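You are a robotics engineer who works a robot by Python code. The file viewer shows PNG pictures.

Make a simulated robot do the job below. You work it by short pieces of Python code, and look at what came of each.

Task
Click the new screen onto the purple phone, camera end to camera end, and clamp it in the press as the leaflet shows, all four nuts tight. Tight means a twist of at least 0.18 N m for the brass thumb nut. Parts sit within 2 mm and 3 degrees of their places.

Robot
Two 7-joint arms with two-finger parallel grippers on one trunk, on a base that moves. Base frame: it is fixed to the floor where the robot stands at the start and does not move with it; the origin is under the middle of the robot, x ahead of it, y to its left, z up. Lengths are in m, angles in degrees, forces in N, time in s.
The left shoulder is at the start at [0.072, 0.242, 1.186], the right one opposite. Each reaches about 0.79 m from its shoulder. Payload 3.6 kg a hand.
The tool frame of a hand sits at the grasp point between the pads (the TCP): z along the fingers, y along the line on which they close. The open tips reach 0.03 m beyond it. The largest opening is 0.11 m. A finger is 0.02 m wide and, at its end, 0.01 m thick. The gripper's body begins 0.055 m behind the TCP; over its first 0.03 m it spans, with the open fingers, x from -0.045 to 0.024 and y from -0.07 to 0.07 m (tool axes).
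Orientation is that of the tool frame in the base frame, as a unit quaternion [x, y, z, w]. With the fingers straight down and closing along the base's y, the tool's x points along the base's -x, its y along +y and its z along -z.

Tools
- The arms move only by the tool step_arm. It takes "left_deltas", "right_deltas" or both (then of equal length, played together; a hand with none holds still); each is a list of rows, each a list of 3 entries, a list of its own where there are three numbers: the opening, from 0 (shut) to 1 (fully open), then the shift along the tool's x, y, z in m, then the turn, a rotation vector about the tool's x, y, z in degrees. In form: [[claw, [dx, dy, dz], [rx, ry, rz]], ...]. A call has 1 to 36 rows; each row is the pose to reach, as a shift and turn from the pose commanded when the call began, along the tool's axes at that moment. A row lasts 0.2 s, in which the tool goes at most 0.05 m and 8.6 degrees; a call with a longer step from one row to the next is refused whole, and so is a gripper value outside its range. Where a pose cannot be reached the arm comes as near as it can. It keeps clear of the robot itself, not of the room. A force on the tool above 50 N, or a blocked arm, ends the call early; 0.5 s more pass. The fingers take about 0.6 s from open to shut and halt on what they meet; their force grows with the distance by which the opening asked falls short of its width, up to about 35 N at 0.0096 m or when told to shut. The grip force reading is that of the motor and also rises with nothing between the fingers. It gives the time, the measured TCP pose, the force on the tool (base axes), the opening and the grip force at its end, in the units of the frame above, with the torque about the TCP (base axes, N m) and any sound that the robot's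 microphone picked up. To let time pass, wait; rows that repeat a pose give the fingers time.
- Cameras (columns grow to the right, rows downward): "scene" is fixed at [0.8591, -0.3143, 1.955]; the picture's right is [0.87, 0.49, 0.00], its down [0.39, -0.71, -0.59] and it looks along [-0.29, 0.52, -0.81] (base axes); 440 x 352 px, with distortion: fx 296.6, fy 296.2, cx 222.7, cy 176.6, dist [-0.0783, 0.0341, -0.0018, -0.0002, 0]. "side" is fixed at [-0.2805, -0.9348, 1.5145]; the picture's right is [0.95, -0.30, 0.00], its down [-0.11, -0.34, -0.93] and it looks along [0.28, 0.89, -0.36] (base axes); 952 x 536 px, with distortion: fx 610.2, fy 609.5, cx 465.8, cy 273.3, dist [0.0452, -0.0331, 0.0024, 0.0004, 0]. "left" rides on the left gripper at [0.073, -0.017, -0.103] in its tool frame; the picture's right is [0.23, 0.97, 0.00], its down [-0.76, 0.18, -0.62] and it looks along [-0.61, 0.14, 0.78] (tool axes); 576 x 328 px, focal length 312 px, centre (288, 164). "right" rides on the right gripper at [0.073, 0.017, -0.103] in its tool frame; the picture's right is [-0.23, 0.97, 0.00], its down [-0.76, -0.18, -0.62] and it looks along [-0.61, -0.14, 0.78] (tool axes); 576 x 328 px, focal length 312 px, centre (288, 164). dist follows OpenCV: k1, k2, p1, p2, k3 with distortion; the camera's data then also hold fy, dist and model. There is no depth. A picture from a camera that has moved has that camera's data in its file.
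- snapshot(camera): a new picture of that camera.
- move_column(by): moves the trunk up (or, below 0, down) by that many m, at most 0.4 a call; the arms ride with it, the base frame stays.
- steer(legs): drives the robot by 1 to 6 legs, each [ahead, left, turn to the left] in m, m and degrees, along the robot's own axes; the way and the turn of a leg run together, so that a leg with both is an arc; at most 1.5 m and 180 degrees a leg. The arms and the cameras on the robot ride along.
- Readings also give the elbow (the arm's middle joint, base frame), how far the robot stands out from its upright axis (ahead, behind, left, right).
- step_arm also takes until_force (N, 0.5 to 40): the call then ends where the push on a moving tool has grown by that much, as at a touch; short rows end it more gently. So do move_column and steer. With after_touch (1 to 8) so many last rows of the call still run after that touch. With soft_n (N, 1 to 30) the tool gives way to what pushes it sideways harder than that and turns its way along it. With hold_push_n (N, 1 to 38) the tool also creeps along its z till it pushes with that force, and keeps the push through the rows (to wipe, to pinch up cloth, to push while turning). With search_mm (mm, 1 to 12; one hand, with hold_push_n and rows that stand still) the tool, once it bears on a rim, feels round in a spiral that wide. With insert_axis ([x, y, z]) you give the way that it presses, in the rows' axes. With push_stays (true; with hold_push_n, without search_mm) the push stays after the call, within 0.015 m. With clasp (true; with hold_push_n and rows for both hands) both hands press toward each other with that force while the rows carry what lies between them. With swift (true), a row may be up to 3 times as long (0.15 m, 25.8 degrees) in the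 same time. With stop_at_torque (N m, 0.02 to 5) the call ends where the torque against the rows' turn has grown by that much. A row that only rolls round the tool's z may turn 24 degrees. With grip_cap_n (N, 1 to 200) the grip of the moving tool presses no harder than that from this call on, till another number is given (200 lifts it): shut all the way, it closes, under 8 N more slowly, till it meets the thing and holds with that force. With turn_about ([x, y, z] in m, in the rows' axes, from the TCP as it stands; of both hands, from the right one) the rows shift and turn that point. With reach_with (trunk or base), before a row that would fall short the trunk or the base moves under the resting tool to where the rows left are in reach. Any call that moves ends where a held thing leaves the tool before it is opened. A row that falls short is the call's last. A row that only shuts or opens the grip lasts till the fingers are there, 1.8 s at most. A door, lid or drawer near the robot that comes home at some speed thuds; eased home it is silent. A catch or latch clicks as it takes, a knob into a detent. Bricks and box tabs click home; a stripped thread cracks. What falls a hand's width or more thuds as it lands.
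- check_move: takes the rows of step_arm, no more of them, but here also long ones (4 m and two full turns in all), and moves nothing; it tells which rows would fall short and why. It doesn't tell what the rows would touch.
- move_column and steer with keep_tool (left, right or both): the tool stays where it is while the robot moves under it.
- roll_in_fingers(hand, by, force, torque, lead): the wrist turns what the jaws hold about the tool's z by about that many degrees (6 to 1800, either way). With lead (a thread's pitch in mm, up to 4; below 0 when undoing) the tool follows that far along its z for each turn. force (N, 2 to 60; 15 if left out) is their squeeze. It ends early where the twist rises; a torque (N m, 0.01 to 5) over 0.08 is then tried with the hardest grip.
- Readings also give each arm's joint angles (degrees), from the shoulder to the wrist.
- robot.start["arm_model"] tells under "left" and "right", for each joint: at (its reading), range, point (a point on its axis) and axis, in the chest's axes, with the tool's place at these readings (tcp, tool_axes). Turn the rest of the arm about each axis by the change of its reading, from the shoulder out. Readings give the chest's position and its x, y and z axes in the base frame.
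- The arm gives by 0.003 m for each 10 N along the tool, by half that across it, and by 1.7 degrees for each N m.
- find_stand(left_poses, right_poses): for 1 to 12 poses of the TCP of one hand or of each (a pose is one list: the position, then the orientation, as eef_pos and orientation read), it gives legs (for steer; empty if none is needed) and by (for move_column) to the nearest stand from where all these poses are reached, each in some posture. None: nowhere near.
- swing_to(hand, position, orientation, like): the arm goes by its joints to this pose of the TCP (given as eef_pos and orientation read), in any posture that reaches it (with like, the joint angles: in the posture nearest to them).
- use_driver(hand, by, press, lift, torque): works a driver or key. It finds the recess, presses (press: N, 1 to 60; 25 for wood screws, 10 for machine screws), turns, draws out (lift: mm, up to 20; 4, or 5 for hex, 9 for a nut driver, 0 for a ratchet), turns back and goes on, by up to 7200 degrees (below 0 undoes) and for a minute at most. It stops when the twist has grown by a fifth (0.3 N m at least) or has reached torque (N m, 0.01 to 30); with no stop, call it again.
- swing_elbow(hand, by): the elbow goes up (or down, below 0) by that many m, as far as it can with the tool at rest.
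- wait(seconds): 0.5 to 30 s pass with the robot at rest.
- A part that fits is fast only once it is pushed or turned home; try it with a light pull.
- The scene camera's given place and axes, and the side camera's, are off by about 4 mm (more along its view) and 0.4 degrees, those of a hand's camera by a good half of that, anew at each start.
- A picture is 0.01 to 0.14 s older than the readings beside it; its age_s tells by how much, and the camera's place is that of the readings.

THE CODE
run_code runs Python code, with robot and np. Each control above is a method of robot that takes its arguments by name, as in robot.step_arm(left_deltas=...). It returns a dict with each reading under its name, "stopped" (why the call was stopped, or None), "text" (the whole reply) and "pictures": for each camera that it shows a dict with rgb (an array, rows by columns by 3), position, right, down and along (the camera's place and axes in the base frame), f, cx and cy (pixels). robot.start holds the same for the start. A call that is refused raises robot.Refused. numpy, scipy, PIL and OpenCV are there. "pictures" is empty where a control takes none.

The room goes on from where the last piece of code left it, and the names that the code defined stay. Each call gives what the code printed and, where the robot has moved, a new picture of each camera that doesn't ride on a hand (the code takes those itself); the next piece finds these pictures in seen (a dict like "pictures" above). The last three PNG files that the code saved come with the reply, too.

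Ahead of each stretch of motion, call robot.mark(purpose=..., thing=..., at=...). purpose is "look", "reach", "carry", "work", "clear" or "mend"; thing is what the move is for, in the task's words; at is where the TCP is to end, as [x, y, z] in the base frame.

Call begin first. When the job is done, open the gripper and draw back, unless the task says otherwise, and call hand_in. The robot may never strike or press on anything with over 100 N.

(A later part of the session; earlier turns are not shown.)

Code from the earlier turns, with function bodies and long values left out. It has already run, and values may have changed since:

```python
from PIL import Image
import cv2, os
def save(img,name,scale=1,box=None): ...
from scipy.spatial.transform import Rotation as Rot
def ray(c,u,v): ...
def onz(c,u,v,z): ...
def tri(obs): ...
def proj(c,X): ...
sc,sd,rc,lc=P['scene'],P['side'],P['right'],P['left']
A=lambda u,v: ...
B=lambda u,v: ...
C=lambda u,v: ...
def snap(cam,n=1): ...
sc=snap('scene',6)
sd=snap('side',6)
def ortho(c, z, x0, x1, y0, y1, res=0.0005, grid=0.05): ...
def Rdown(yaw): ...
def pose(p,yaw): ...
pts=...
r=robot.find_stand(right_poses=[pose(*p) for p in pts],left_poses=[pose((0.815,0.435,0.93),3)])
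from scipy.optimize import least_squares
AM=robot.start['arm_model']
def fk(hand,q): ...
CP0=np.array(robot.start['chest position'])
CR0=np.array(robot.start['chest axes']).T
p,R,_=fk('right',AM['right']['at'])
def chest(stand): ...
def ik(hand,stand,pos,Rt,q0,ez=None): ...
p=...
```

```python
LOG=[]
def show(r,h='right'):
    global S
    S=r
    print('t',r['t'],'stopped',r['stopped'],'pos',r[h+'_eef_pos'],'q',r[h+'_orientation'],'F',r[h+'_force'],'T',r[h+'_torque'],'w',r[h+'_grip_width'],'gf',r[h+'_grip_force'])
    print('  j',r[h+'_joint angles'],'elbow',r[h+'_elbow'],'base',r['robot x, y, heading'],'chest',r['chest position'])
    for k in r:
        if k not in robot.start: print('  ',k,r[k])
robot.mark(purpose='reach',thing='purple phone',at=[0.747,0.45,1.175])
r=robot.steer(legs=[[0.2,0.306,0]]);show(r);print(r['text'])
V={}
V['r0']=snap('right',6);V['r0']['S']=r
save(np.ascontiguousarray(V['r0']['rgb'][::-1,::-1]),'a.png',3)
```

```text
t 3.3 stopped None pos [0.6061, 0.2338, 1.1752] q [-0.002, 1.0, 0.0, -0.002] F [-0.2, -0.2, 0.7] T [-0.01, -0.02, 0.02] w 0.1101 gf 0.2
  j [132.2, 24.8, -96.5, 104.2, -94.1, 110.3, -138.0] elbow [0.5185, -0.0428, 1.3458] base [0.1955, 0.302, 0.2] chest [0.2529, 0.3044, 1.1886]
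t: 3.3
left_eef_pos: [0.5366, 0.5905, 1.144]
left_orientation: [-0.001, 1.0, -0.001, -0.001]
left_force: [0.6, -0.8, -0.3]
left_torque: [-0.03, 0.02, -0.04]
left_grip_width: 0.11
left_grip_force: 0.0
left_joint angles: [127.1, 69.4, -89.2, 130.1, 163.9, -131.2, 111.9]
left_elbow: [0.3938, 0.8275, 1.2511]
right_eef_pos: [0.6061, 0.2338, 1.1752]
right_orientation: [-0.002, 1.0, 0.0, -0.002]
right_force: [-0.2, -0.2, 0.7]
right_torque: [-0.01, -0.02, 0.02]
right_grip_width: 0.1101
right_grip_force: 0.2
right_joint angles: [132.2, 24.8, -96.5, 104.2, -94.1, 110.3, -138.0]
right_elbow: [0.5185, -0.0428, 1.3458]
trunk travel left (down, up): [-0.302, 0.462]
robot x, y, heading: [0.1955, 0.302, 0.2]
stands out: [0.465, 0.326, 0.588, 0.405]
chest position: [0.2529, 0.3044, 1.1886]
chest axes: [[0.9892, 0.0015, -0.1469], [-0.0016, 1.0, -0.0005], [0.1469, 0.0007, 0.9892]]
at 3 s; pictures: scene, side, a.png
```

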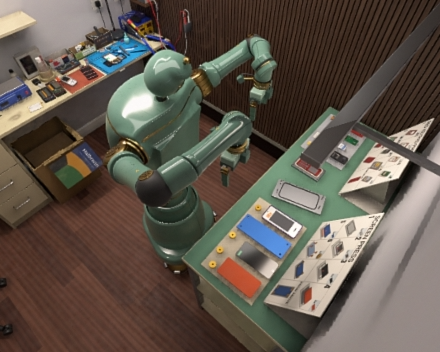

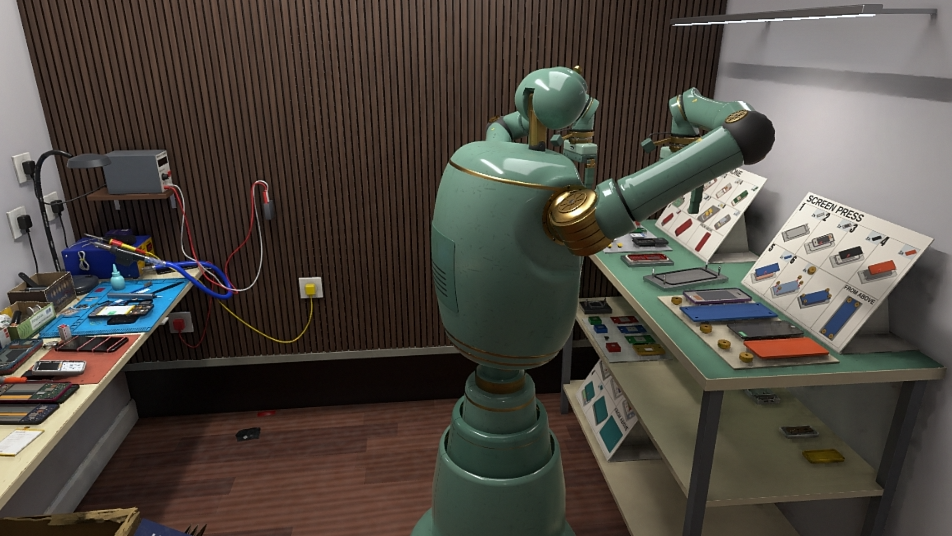

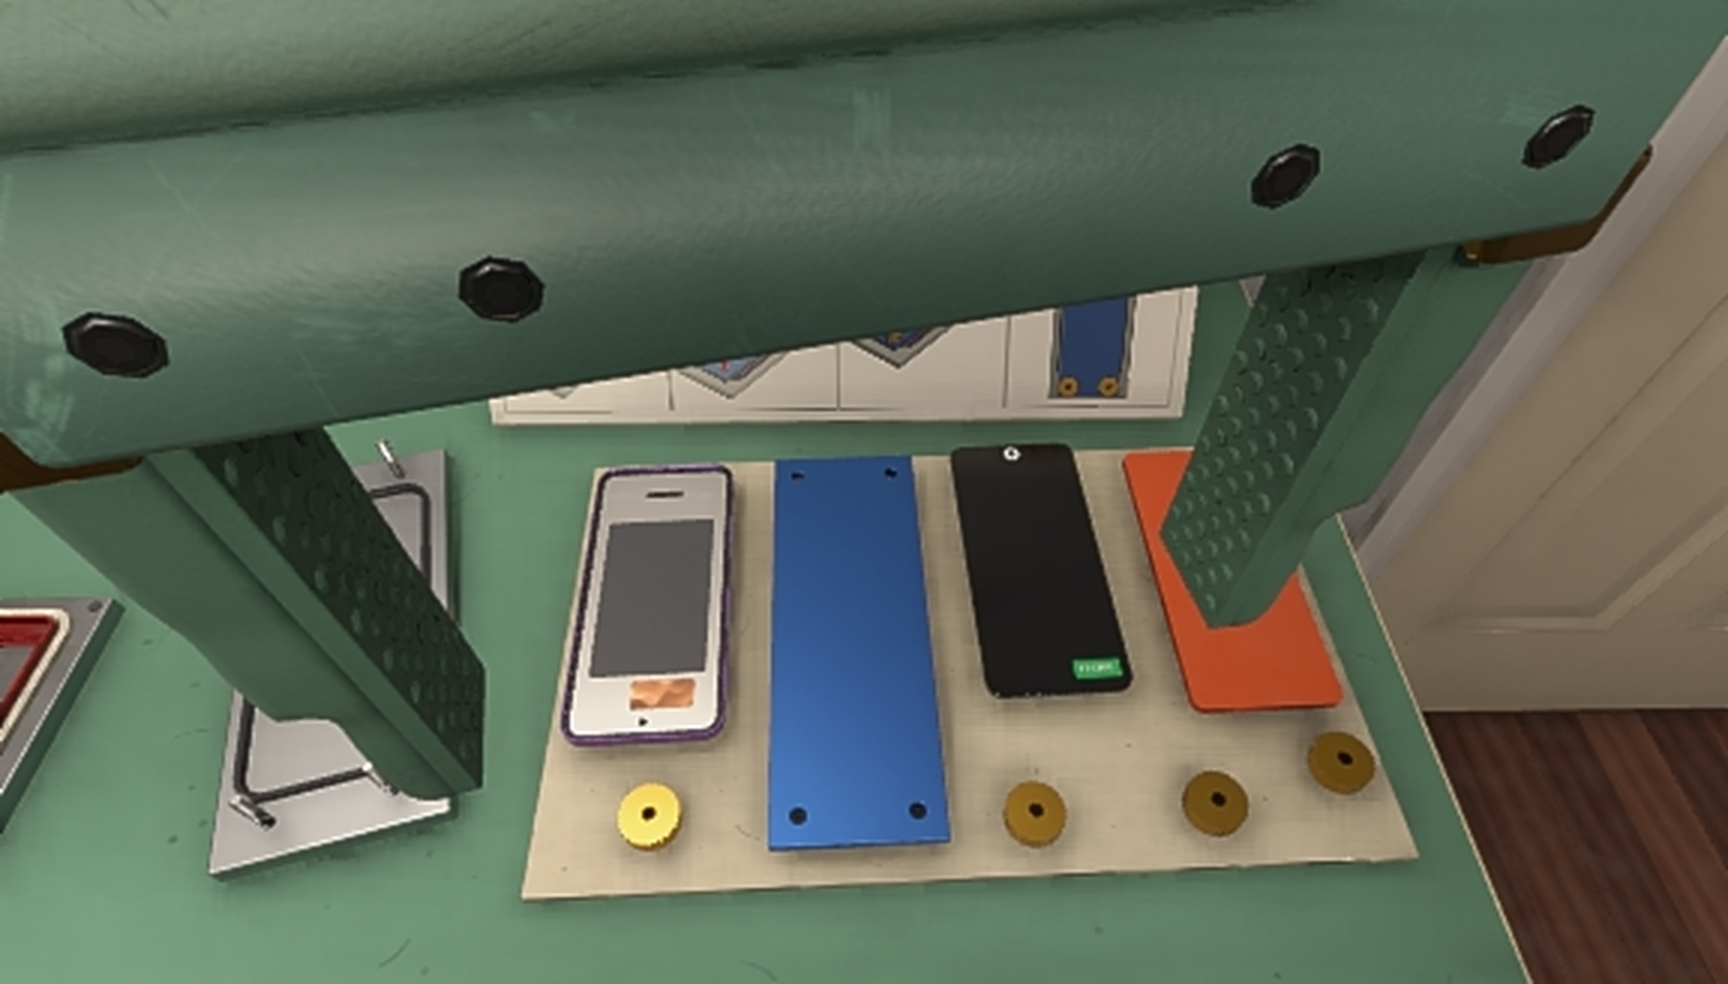

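```python
V['l0']=snap('left',6);V['l0']['S']=S
sd1=snap('side',8); sc1=snap('scene',8)
save(np.ascontiguousarray(V['l0']['rgb'][::-1,::-1]),'a.png',3)
save(sd1['rgb'],'b.png',8,(635,255,845,375))
save(ortho(V['r0'],0.888,0.58,0.95,-0.07,0.52,0.0004),'c.png')
```

```text
at 3 s; pictures: a.png, b.png, c.png
```

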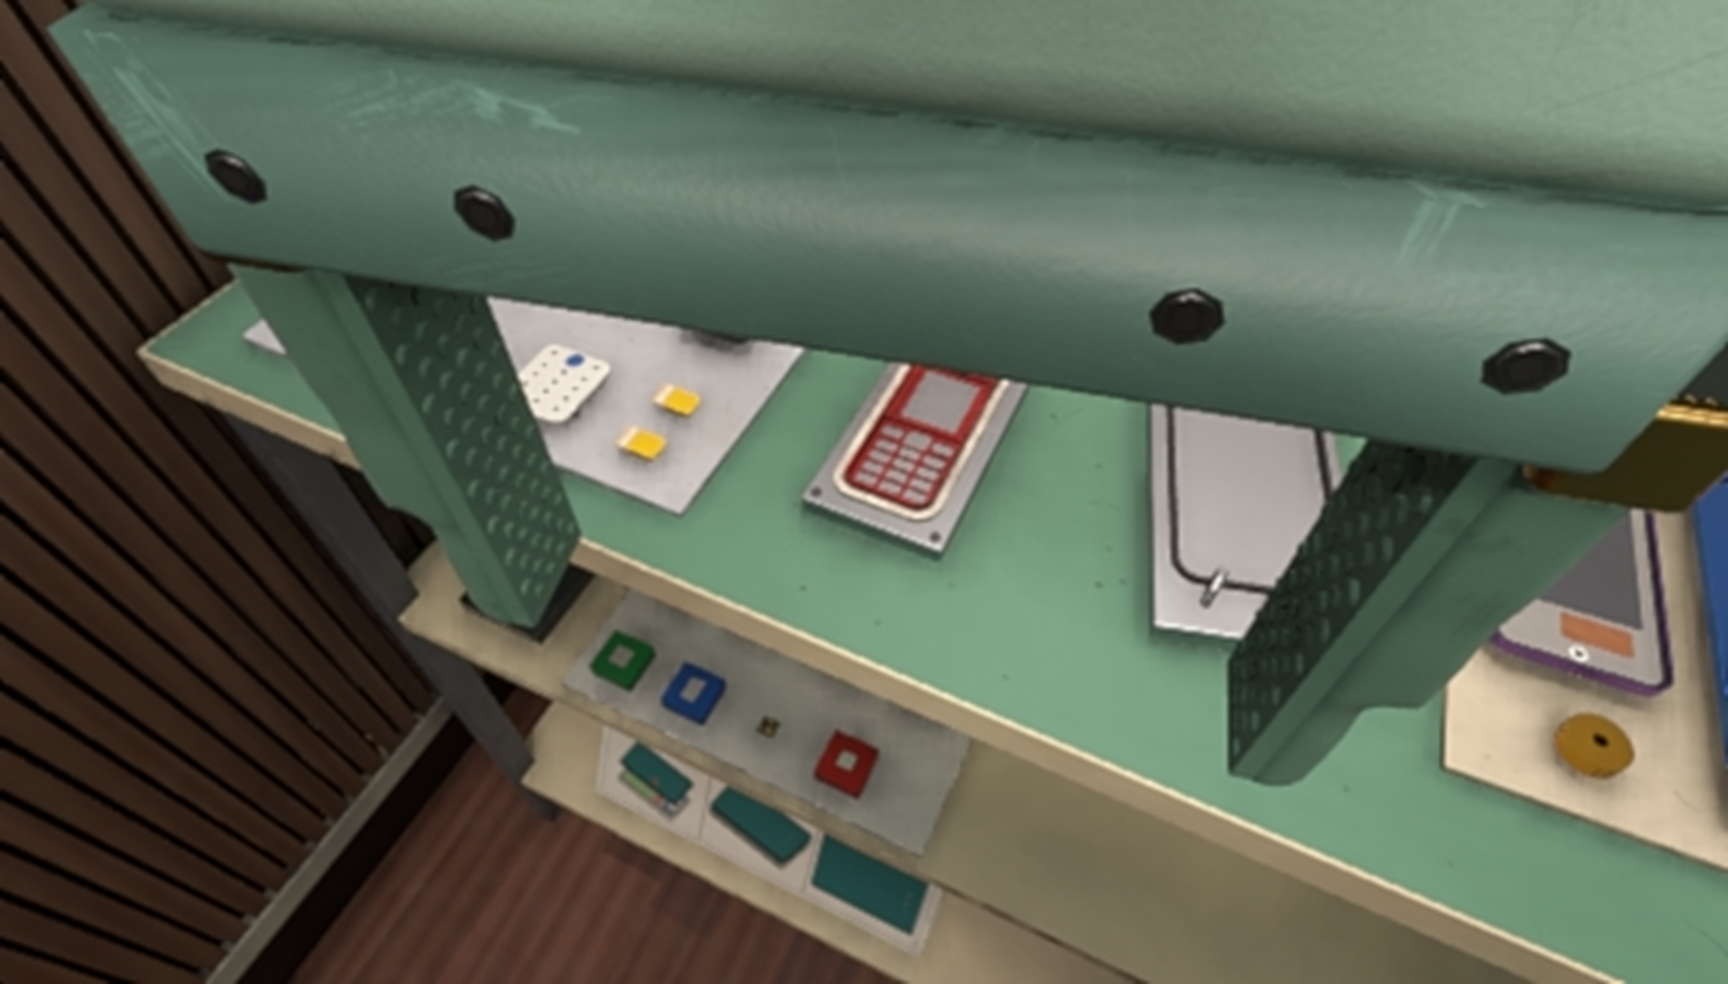

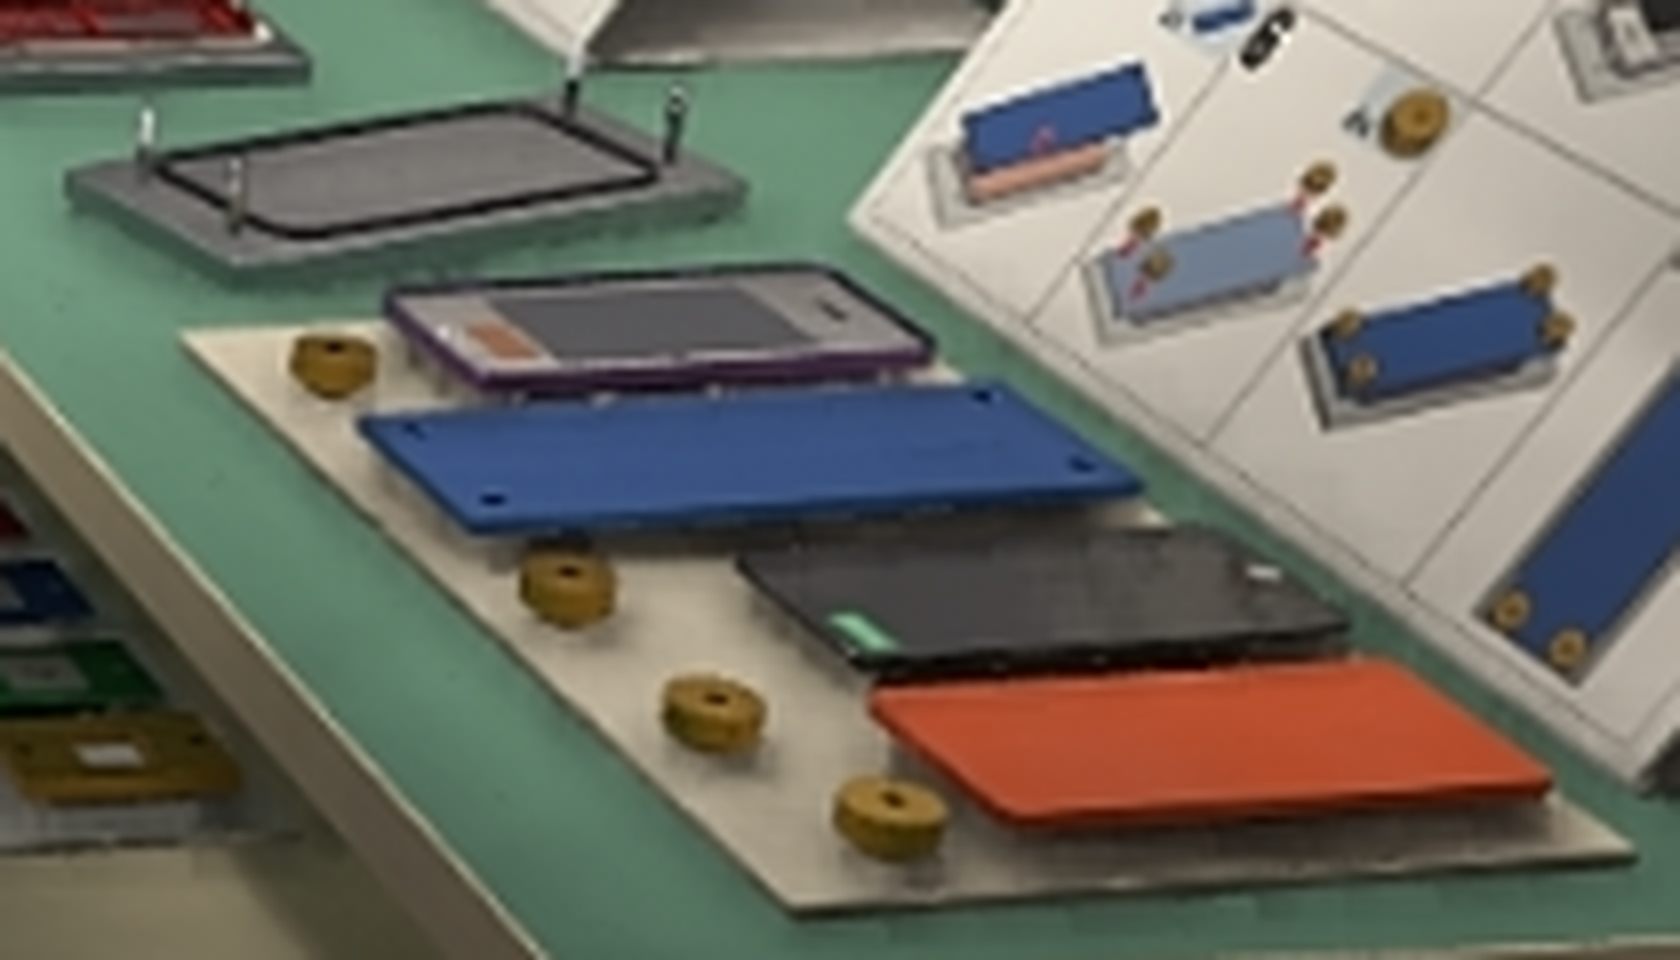

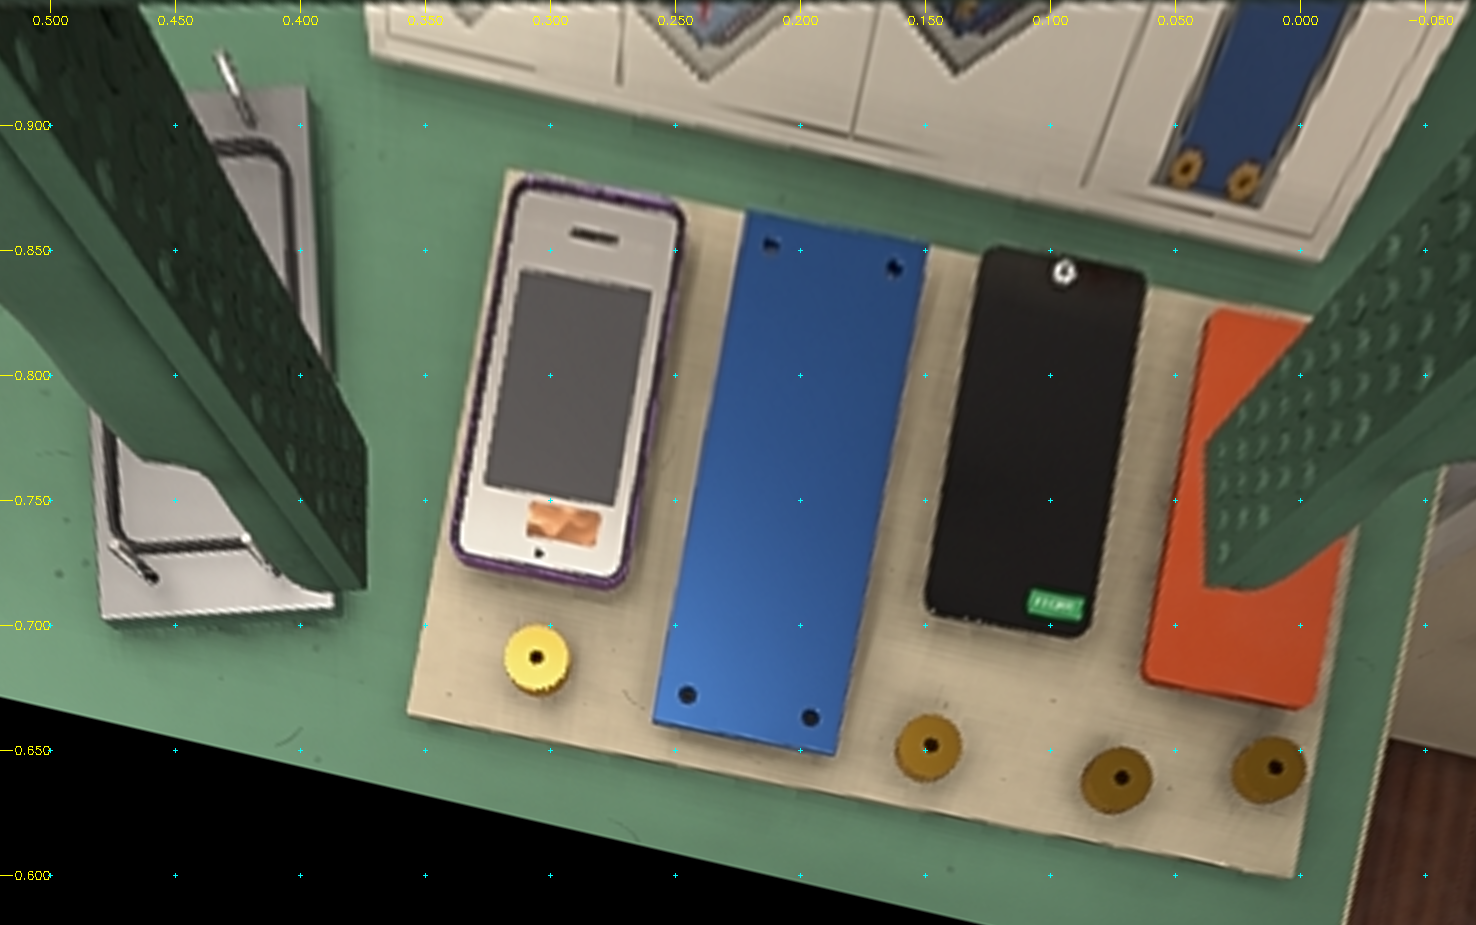

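```python
r=robot.steer(legs=[[0.145,0.214,0]]);show(r);show(r,'left')
V['r1']=snap('right',6);V['r1']['S']=r
V['l1']=snap('left',6);V['l1']['S']=r
def flip(v): return np.ascontiguousarray(v['rgb'][::-1,::-1])
save(flip(V['r1']),'a.png',3)
print({k:v for k,v in V['r1'].items() if k not in('rgb','S')})
```

```text
t 5.9 stopped None pos [0.7505, 0.45, 1.1755] q [-0.001, 1.0, 0.0, -0.002] F [0.6, 0.5, 0.5] T [0.0, 0.05, -0.03] w 0.1101 gf 0.1
  j [132.2, 24.8, -96.5, 104.2, -94.1, 110.3, -138.0] elbow [0.6629, 0.1718, 1.3436] base [0.3413, 0.5205, 0.1] chest [0.3969, 0.5201, 1.1889]
t 5.9 stopped None pos [0.6812, 0.8065, 1.1442] q [0.0, 1.0, -0.001, -0.001] F [-0.3, 0.3, 0.2] T [-0.02, 0.01, 0.02] w 0.11 gf 0.1
  j [127.1, 69.4, -89.2, 130.1, 163.9, -131.2, 112.0] elbow [0.5364, 1.042, 1.2517] base [0.3413, 0.5205, 0.1] chest [0.3969, 0.5201, 1.1889]
{'position': array([0.6769, 0.4663, 1.2767]), 'right': array([ 0.2259,  0.9742, -0.001 ]), 'down': array([ 0.7624, -0.1762,  0.6226]), 'along': array([ 0.6064, -0.1414, -0.7825]), 'f': 311.6, 'cx': 288.0, 'cy': 164.0, 'age_s': 0.031}
at 6 s; pictures: scene, side, a.png
```

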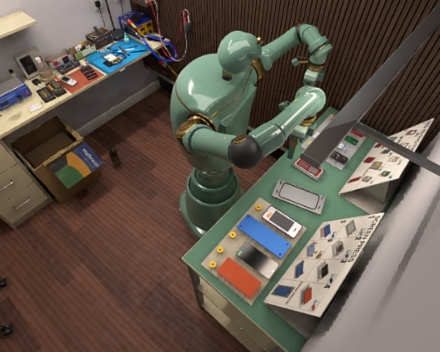

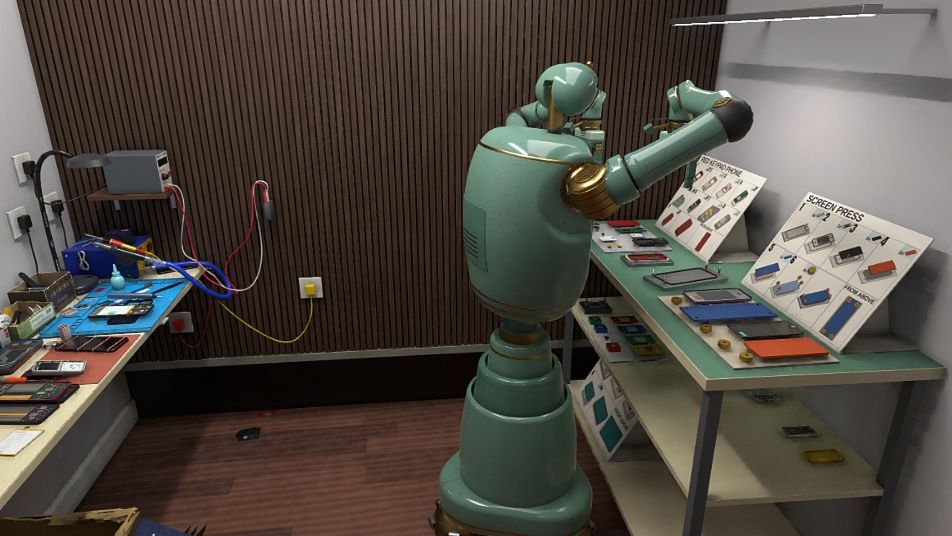

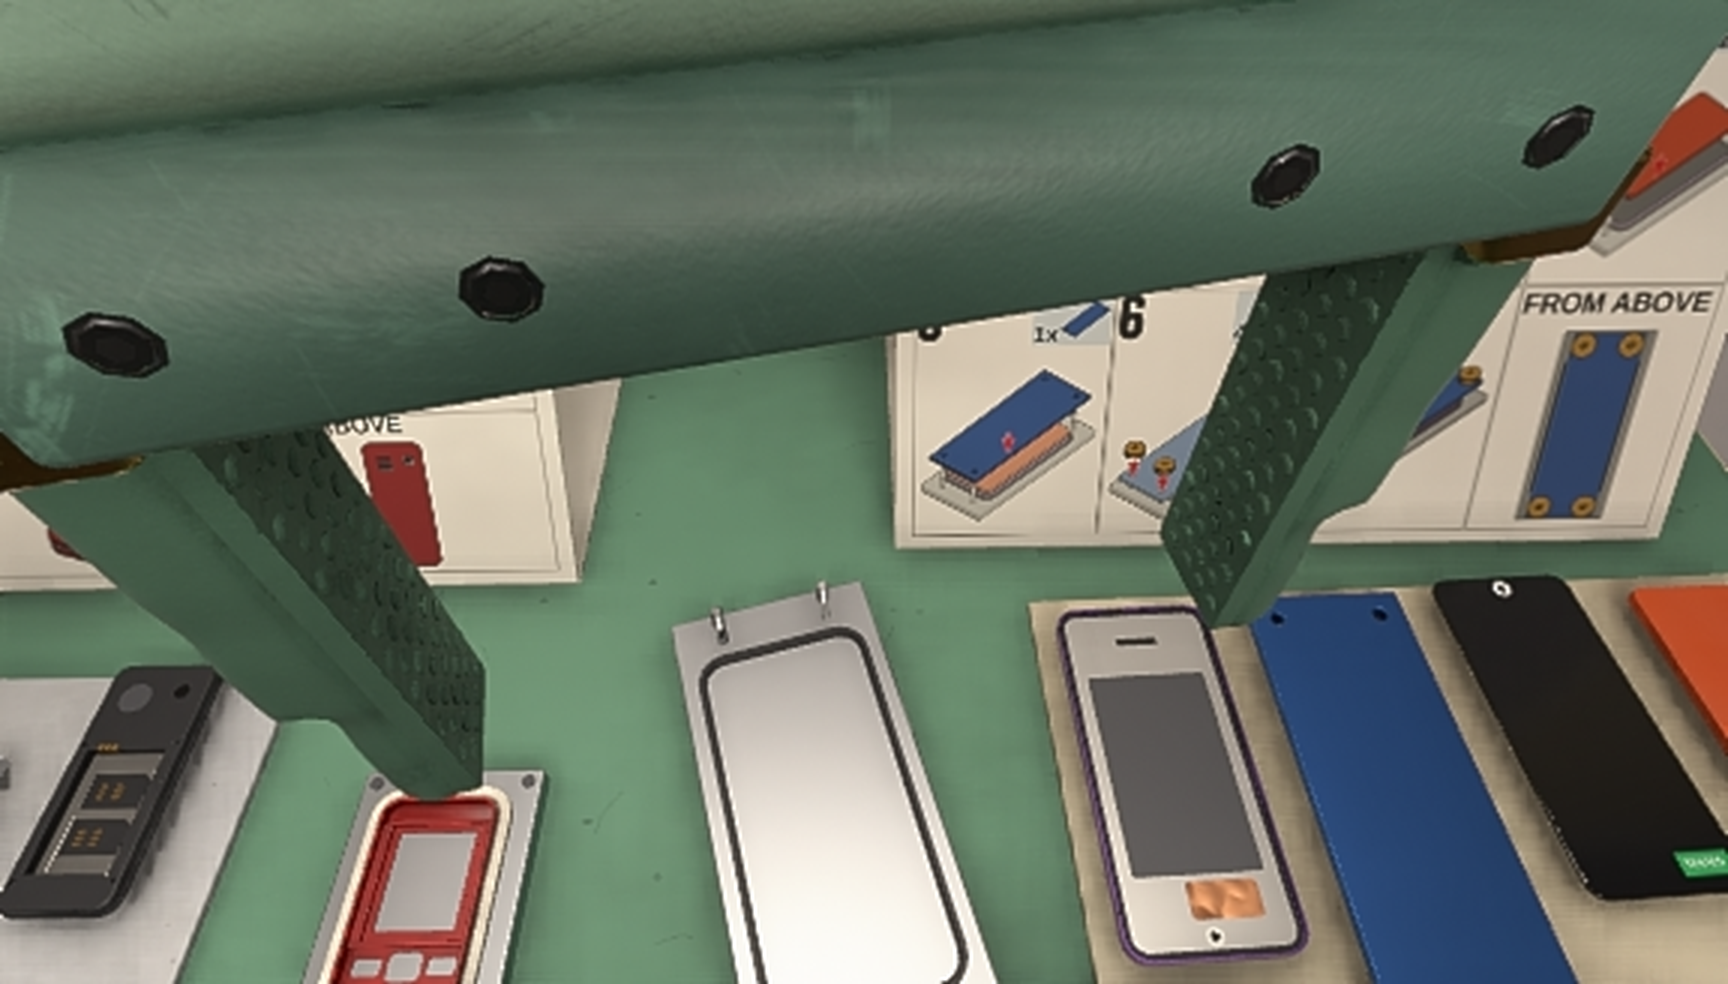

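```python
rc['S']=robot.start; lc['S']=robot.start
for c,h in((rc,'right'),(V['r0'],'right'),(V['r1'],'right'),(lc,'left'),(V['l0'],'left'),(V['l1'],'left')):
    s=c['S'];R=Rot.from_quat(s[h+'_orientation']).as_matrix()
    print(R.T@(c['position']-s[h+'_eef_pos']),R.T@c['right'],R.T@c['along'],c['position']-s['chest position'],np.array(s[h+'_eef_pos'])-s['chest position'])
print(rc['position']-lc['position'],V['r0']['position']-V['l0']['position'],V['r1']['position']-V['l1']['position'])
def F(k,u,v,s=3): return (V[k],576-u/s-.5,328-v/s-.5)
B8=lambda u,v:(sd1,635+u/8-.5,255+v/8-.5)
for n,o in dict(pcam=[F('r0',643,721),F('r1',1216,936)],pcam3=[F('r0',643,721),F('r1',1216,936),F('l0',1578,654)],slot=[F('r0',665,494),F('r1',1136,641)],scam=[F('r0',1011,454),F('r1',1502,589)],
  h3=[F('r0',797,475),F('r1',1277,618)],h4=[F('r0',890,472),F('r1',1379,614)],basec=[F('r0',444,450),F('r1',860,582)],studtop=[F('r0',383,444),F('r1',822,586)],mat=[F('r0',595,467),F('r1',1029,603)],
  bat1=[F('r0',609,523),F('r1',1089,678)],bat2=[F('r0',714,519),F('r1',1202,672)],bat3=[F('r0',705,671),F('r1',1262,871)],bat4=[F('r0',589,675),F('r1',1133,877)],
  nut4=[F('r0',649,813),F('l0',1601,741)]).items():
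    x,e=tri(o);print(n,x,np.array(e))
```

```text
[ 0.0739  0.0146 -0.1008] [-0.2284  0.9735 -0.    ] [-0.6088 -0.1429  0.7804] [ 0.2808 -0.055   0.0879] [ 0.3543 -0.0695 -0.0132]
[ 0.0729  0.016  -0.1014] [-0.2298  0.9733 -0.0015] [-0.6089 -0.1426  0.7804] [ 0.2806 -0.0549  0.0883] [ 0.3532 -0.0706 -0.0134]
[ 0.074   0.0164 -0.1009] [-0.2279  0.9737  0.0001] [-0.6092 -0.1426  0.7801] [ 0.28   -0.0538  0.0878] [ 0.3536 -0.0701 -0.0134]
[ 0.0731 -0.0181 -0.103 ] [ 0.2284  0.9735 -0.0009] [-0.6098  0.1438  0.7794] [0.2119 0.2683 0.0593] [ 0.2848  0.2862 -0.0439]
[ 0.0736 -0.0174 -0.1028] [ 0.2267  0.9741 -0.0013] [-0.6074  0.1425  0.7815] [0.2103 0.2688 0.0584] [ 0.2837  0.2861 -0.0446]
[ 0.0739 -0.0178 -0.1029] [ 0.2299  0.9732 -0.0005] [-0.6073  0.1439  0.7813] [0.2106 0.2688 0.0584] [ 0.2843  0.2864 -0.0447]
[ 0.0689 -0.3233  0.0286] [ 0.0703 -0.3237  0.0299] [ 0.0694 -0.3226  0.0294]
pcam [0.7363 0.3067 0.8733] [0.0005 0.0005]
pcam3 [0.7362 0.3065 0.8723] [0.001  0.0002 0.0008]
slot [0.8684 0.2838 0.8726] [0.0004 0.0004]
scam [0.8551 0.0877 0.8703] [0.0001 0.0001]
h3 [0.8643 0.2106 0.8738] [0.0004 0.0004]
h4 [0.8551 0.1594 0.8732] [0.0004 0.0004]
basec [0.9372 0.4068 0.8647] [0.0002 0.0002]
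studtop [0.922  0.4291 0.8922] [0.0005 0.0005]
mat [0.9086 0.3228 0.8591] [0.0006 0.0006]
bat1 [0.8537 0.3146 0.8749] [0.0002 0.0002]
bat2 [0.8456 0.2597 0.8723] [0.0002 0.0002]
bat3 [0.7555 0.2759 0.8723] [0.0008 0.0008]
bat4 [0.7651 0.3299 0.8737] [0.0008 0.0008]
nut4 [0.6929 0.3074 0.8732] [0.0005 0.0005]
at 6 s; pictures: none, as the robot has not moved
```

```python
def toolcam(c,h):
    s=c['S'];R=Rot.from_quat(s[h+'_orientation']).as_matrix()
    d=dict(c);d.update(position=R.T@(c['position']-s[h+'_eef_pos']),right=R.T@c['right'],down=R.T@c['down'],along=R.T@c['along']);return d
def overlay(c,lines=(),pts=(),scale=4,box=None,fl=False,gain=1):
    H,W=c['rgb'].shape[:2]
    box=box or (0,0,W,H)
    src=np.clip(255*(c['rgb']/255.)**(1/gain),0,255).astype(np.uint8)
    im=np.array(Image.fromarray(src).crop(box).resize((int((box[2]-box[0])*scale),int((box[3]-box[1])*scale)),Image.BICUBIC))
    t=lambda X:((proj(c,X)+.5-np.array(box[:2]))*scale-.5)
    for L in lines: cv2.polylines(im,[np.round(t(np.array(L))*16).astype(np.int32)],False,(255,0,0),1,cv2.LINE_AA,4)
    for p in pts: cv2.drawMarker(im,tuple(int(round(a)) for a in t(np.array(p))[0]),(0,255,255),0,9,1)
    return np.ascontiguousarray(im[::-1,::-1]) if fl else im
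tc=toolcam(V['r1'],'right')
tc['position']=np.array([0.073,0.017,-0.103])
FL=lambda w:[[(0.01,s*w/2,-0.05),(0.01,s*w/2,0.03),(-0.01,s*w/2,0.03),(-0.01,s*w/2,-0.05)] for s in(1,-1)]
save(overlay(tc,FL(0.11),scale=6,box=(390,40,576,200),gain=1.6),'a.png')
save(overlay(tc,FL(0.11),scale=6,box=(30,100,216,260),gain=1.6),'b.png')
```

```text
at 6 s; pictures: a.png, b.png
```

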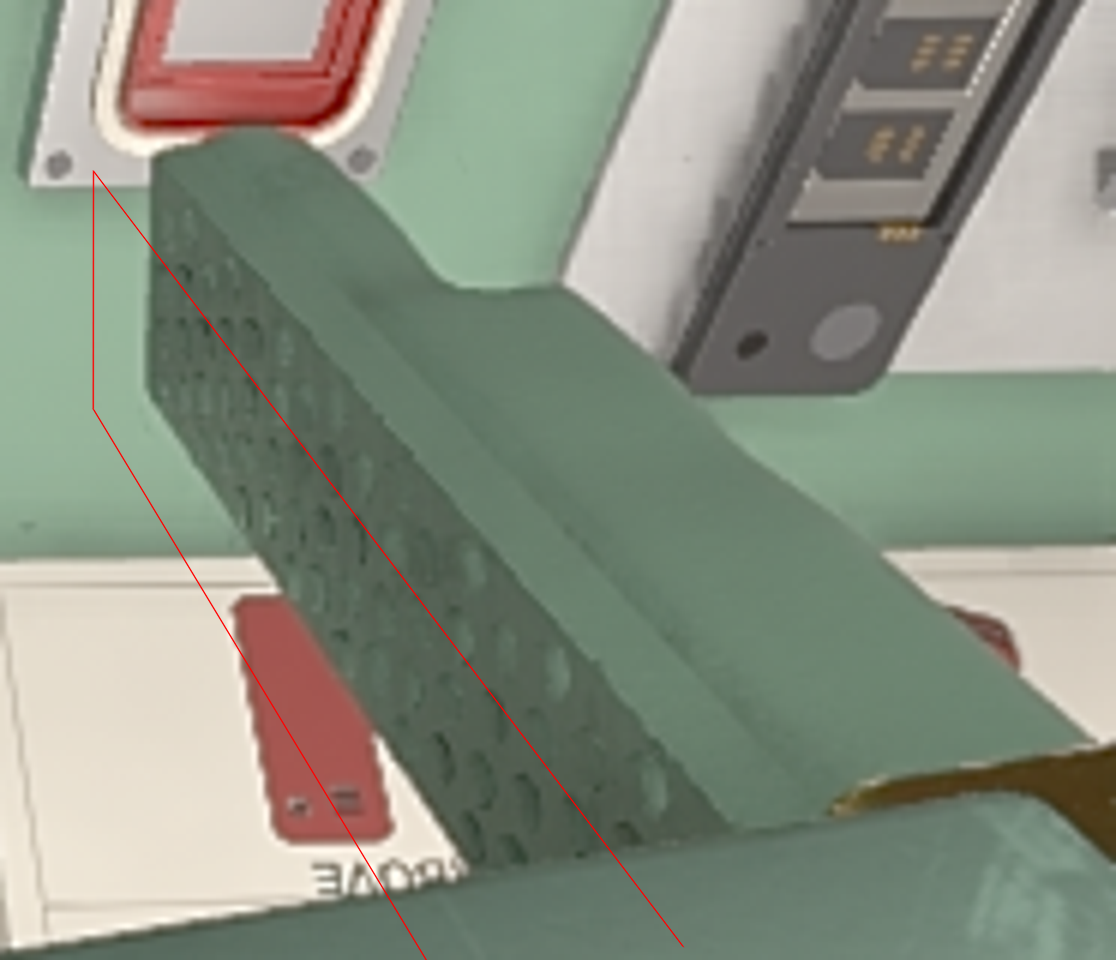

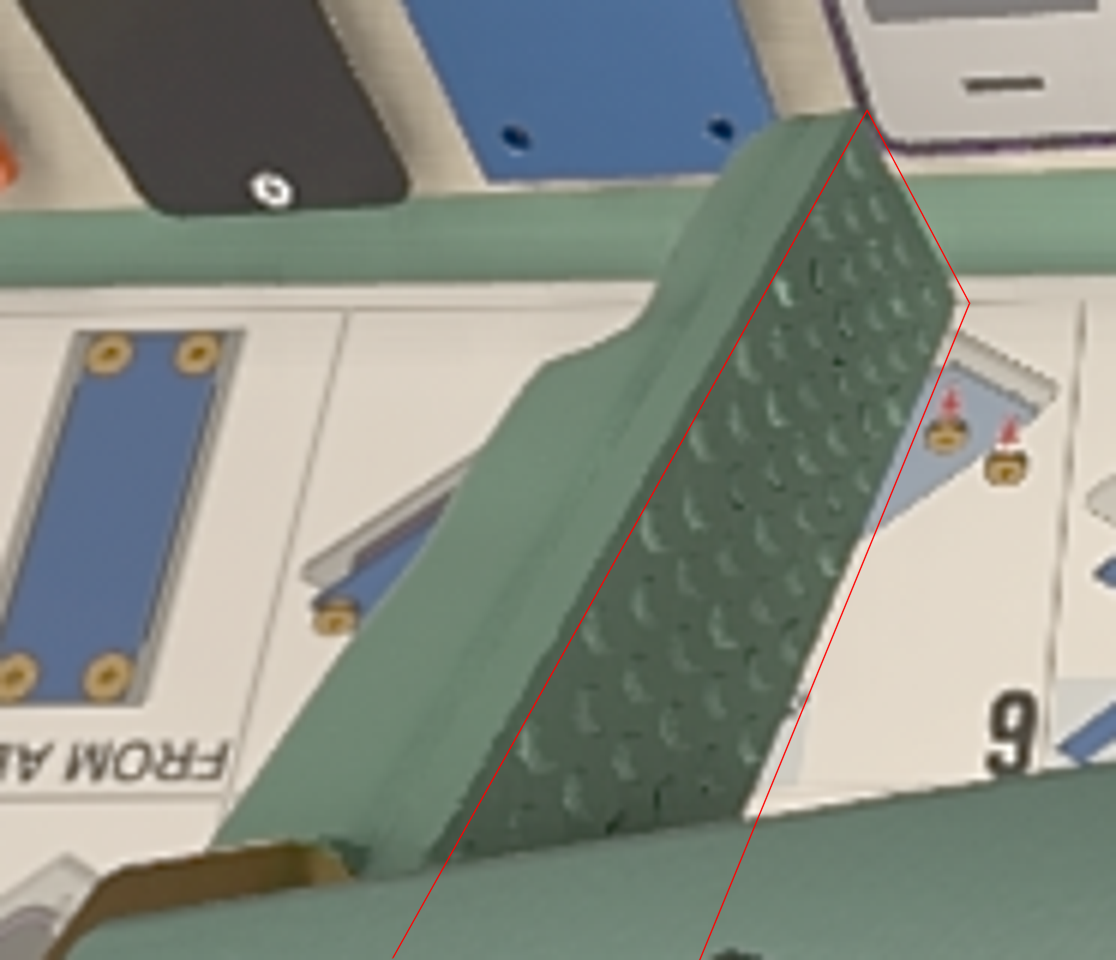

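```python
from scipy.interpolate import PchipInterpolator
def meas(h='right',s=None):
    s=s or S
    return np.array(s[h+'_eef_pos'],float),Rot.from_quat(s[h+'_orientation'])
def yaw_of(R,near=0):
    v=R.apply([-1,0,0]);y=np.degrees(np.arctan2(v[1],v[0]));return near+((y-near+180)%360-180)
CMD={'right':dict(p=np.array([0.7505,0.45,1.1755]),R=Rdown(0.1),yaw=0.1,w=0.11),'left':dict(p=np.array([0.6812,0.8065,1.1442]),R=Rdown(0.1),yaw=0.1,w=0.11)}
def to_rows(h,poses):
    c=CMD[h];rows=[]
    for p,R,w in poses:
        rows.append([float(np.clip(w/0.11,0,1)),[float(a) for a in c['R'].inv().apply(np.array(p)-c['p'])],[float(a) for a in (c['R'].inv()*R).as_rotvec(degrees=True)]])
    return rows
def plan(h,way,step=0.035,dstep=7.5,ramp=2):
    # way: list of (pos,yaw,width); smooth path through them
    c=CMD[h];K=np.array([list(c['p'])+[c['yaw'],c['w']]]+[list(p)+[y,w] for p,y,w in way],float)
    cost=lambda D:np.maximum(np.maximum(np.linalg.norm(D[:,:3],axis=1)/step,abs(D[:,3])/dstep),1e-6)
    u=np.r_[0,np.cumsum(cost(np.diff(K,axis=0)))]
    f=PchipInterpolator(u,K);uu=np.linspace(0,u[-1],600);Q=f(uu)
    s=np.r_[0,np.cumsum(cost(np.diff(Q,axis=0)))]
    n=1
    while True:
        v=np.minimum(1,np.minimum(np.arange(1,n+1),np.arange(n,0,-1))/(ramp+1))
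        if v.sum()>=s[-1]:break
        n+=1
    Q=f(np.interp(np.cumsum(v)/v.sum()*s[-1],s,uu))
    return Q
TILT={'right':Rot.identity(),'left':Rot.identity()}
def go(way,h='right',step=0.035,dstep=7.5,hold=0,check=False,wnow=True,**kw):
    Q=plan(h,way,step,dstep)
    if wnow: Q[:,4]=way[-1][2]
    Q=np.vstack([Q]+[Q[-1:]]*hold)
    rows=to_rows(h,[(q[:3],TILT[h]*Rdown(q[3]),q[4]) for q in Q])
    if check:
        print(len(rows),robot.check_move(**{h+'_deltas':rows})['text']);return
    r=robot.step_arm(**{h+'_deltas':rows},**kw)
    q=Q[-1];CMD[h]=dict(p=q[:3].copy(),R=TILT[h]*Rdown(q[3]),yaw=q[3],w=q[4])
    rep(r,h);return r
def rep(r,h='right'):
    show(r,h);p,R=meas(h);c=CMD[h]
    LOG.append((h,dict(c),r))
    print('  meas-cmd mm',((p-c['p'])*1000).round(1),'deg',(R*c['R'].inv()).as_rotvec(degrees=True).round(2))
def look(k,h='right',n=6):
    V[k]=snap(h,n);V[k]['S']=S;V[k]['cmd']=dict(CMD[h]);V[k]['h']=h;return V[k]
way=[((0.738,0.385,1.03),-5,0.11)]
go(way,check=True)
robot.mark(purpose='reach',thing='purple phone',at=[0.81,0.293,0.90])
r=go(way);look('r2');save(flip(V['r2']),'a.png',3)
```

```text
7 every row is in reach
t 7.9 stopped None pos [0.7355, 0.3838, 1.029] q [0.044, 0.999, 0.001, -0.002] F [-0.1, -0.4, 0.4] T [0.03, -0.01, -0.01] w 0.1101 gf 0.0
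  j [117.8, 38.3, -105.1, 122.9, -107.2, 95.2, -122.2] elbow [0.665, 0.1059, 1.2646] base [0.3412, 0.5203, 0.1] chest [0.3957, 0.521, 1.1882]
   right joints allow a turn about the tool's z of [330.0, -50.0]
  meas-cmd mm [-2.5 -1.2 -1. ] deg [ 0.12  0.22 -0.04]
at 8 s; pictures: scene, side, a.png
```

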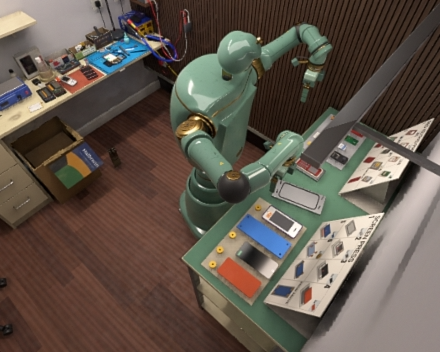

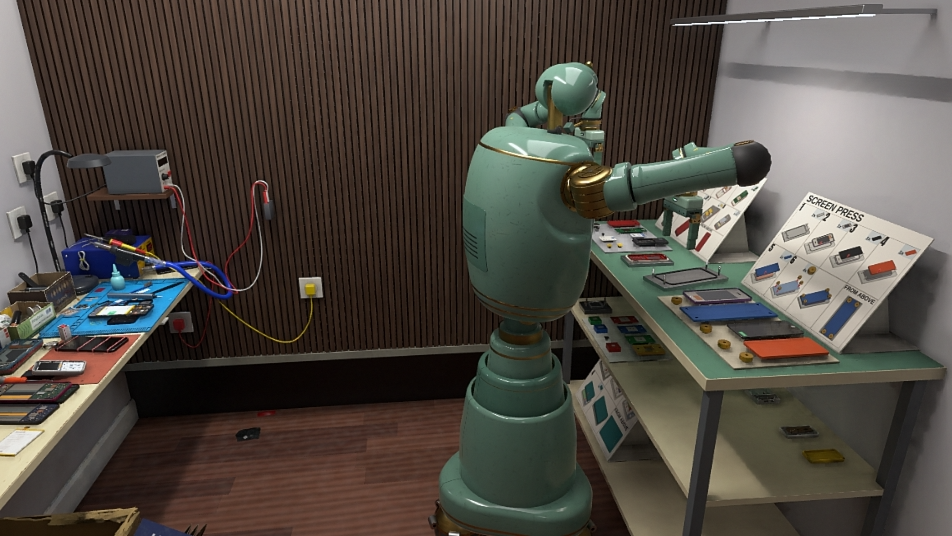

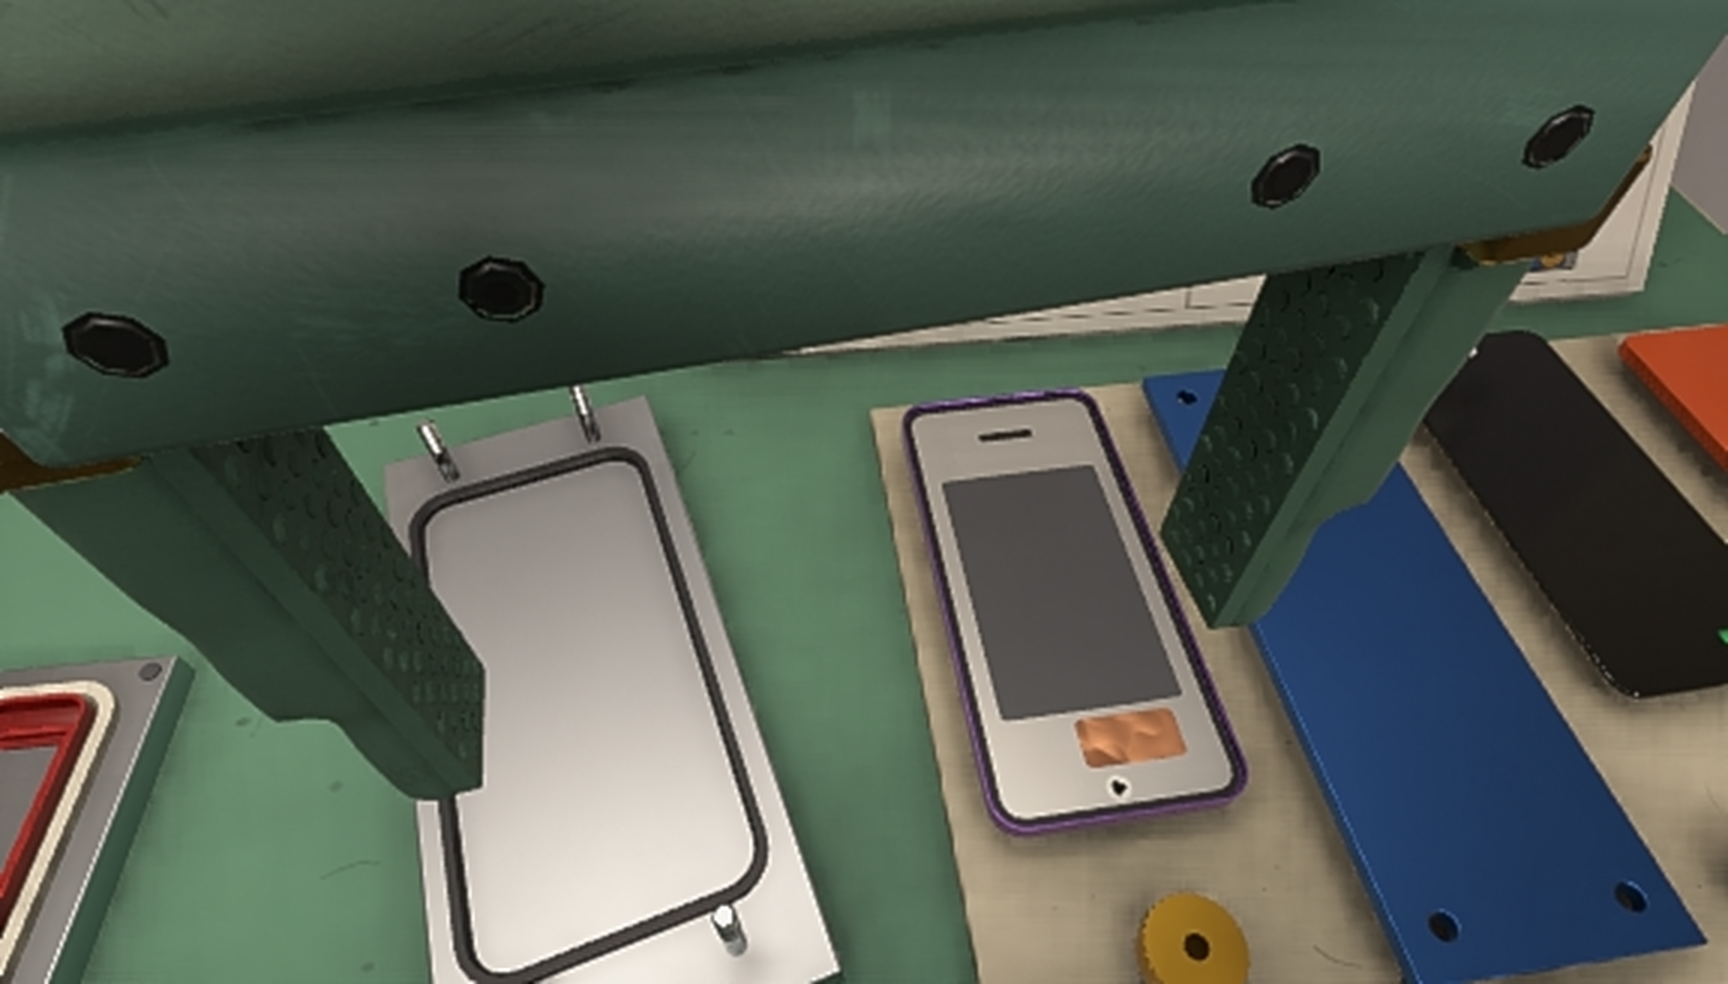

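```python
PT=dict(pcam=dict(r0=(643,721),r1=(1216,936),r2=(1119,787)),slot=dict(r0=(665,494),r1=(1136,641),r2=(1005,435)),scam=dict(r0=(1011,454),r1=(1502,589)),
 h3=dict(r0=(797,475),r1=(1277,618),r2=(1187,397)),h4=dict(r0=(890,472),r1=(1379,614)),h2=dict(r0=(798,816),r2=(1444,926)),h1=dict(r0=(918,810),r2=(1631,896)),
 basec=dict(r0=(444,450),r1=(860,582),r2=(644,396)),mat=dict(r0=(595,467),r1=(1029,603),r2=(870,410)),
 bat1=dict(r0=(609,523),r1=(1089,678),r2=(943,482)),bat2=dict(r0=(714,519),r1=(1202,672),r2=(1093,464)),bat3=dict(r0=(705,671),r1=(1262,871),r2=(1182,695)),bat4=dict(r0=(589,675),r1=(1133,877),r2=(1004,720)),
 nut4=dict(r0=(649,813),r2=(1197,946)),sFL=dict(r1=(716,612),r2=(427,427)),sNR=dict(r0=(369,768),r2=(724,915)),baseFL=dict(r1=(672,629),r2=(384,466)))
for n,o in PT.items():
    x,e=tri([F(k,*uv) for k,uv in o.items()]);print(n,x,np.array(e)*1000)
    if len(o)==3:
        for a,b in (('r0','r2'),('r1','r2')): print('     ',a,b,tri([F(a,*o[a]),F(b,*o[b])])[0])
save(overlay(V['r2'],scale=7,box=(140,0,310,210),fl=True),'a.png')
save(overlay(V['r2'],scale=7,box=(290,0,460,210),fl=True),'b.png')
```

```text
pcam [0.7365 0.307  0.8725] [0.6494 0.5995 0.5969]
      r0 r2 [0.7373 0.3069 0.8713]
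      r1 r2 [0.7351 0.3093 0.878 ]
slot [0.8691 0.284  0.8722] [0.3912 0.7567 0.8867]
      r0 r2 [0.871  0.2838 0.8703]
      r1 r2 [0.8659 0.2866 0.8772]
scam [0.8551 0.0877 0.8703] [0.0532 0.0532]
h3 [0.8647 0.2107 0.8734] [0.4153 0.6182 0.4877]
      r0 r2 [0.8658 0.2103 0.8724]
      r1 r2 [0.8626 0.213  0.8765]
h4 [0.8551 0.1594 0.8732] [0.4213 0.4213]
h2 [0.6775 0.245  0.8728] [0.1292 0.1292]
h1 [0.6682 0.1938 0.8735] [0.001 0.001]
basec [0.9374 0.4076 0.8652] [0.9182 0.8713 1.6924]
      r0 r2 [0.9435 0.409  0.8595]
      r1 r2 [0.932  0.4085 0.8721]
mat [0.9094 0.3232 0.8583] [0.8063 0.9394 1.0514]
      r0 r2 [0.9128 0.3232 0.8552]
      r1 r2 [0.9054 0.3252 0.8634]
bat1 [0.8542 0.3149 0.8743] [0.303  0.5186 0.6417]
      r0 r2 [0.8556 0.3149 0.8727]
      r1 r2 [0.8524 0.3161 0.8772]
bat2 [0.846  0.2598 0.8722] [0.2432 0.5446 0.6943]
      r0 r2 [0.8471 0.2596 0.8713]
      r1 r2 [0.8435 0.2625 0.877 ]
bat3 [0.7557 0.276  0.8722] [0.6611 0.9637 0.3882]
      r0 r2 [0.7565 0.2756 0.8717]
      r1 r2 [0.7532 0.2804 0.8808]
bat4 [0.7653 0.3301 0.8731] [0.9982 0.7037 0.501 ]
      r0 r2 [0.7662 0.33   0.8721]
      r1 r2 [0.7637 0.3316 0.8769]
nut4 [0.6935 0.3079 0.8721] [0.3488 0.3488]
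sFL [0.9162 0.4816 0.8956] [0.2301 0.2301]
sNR [0.7336 0.4206 0.8891] [0.1366 0.1366]
baseFL [0.9269 0.5049 0.8712] [0.0562 0.0562]
at 8 s; pictures: a.png, b.png
```

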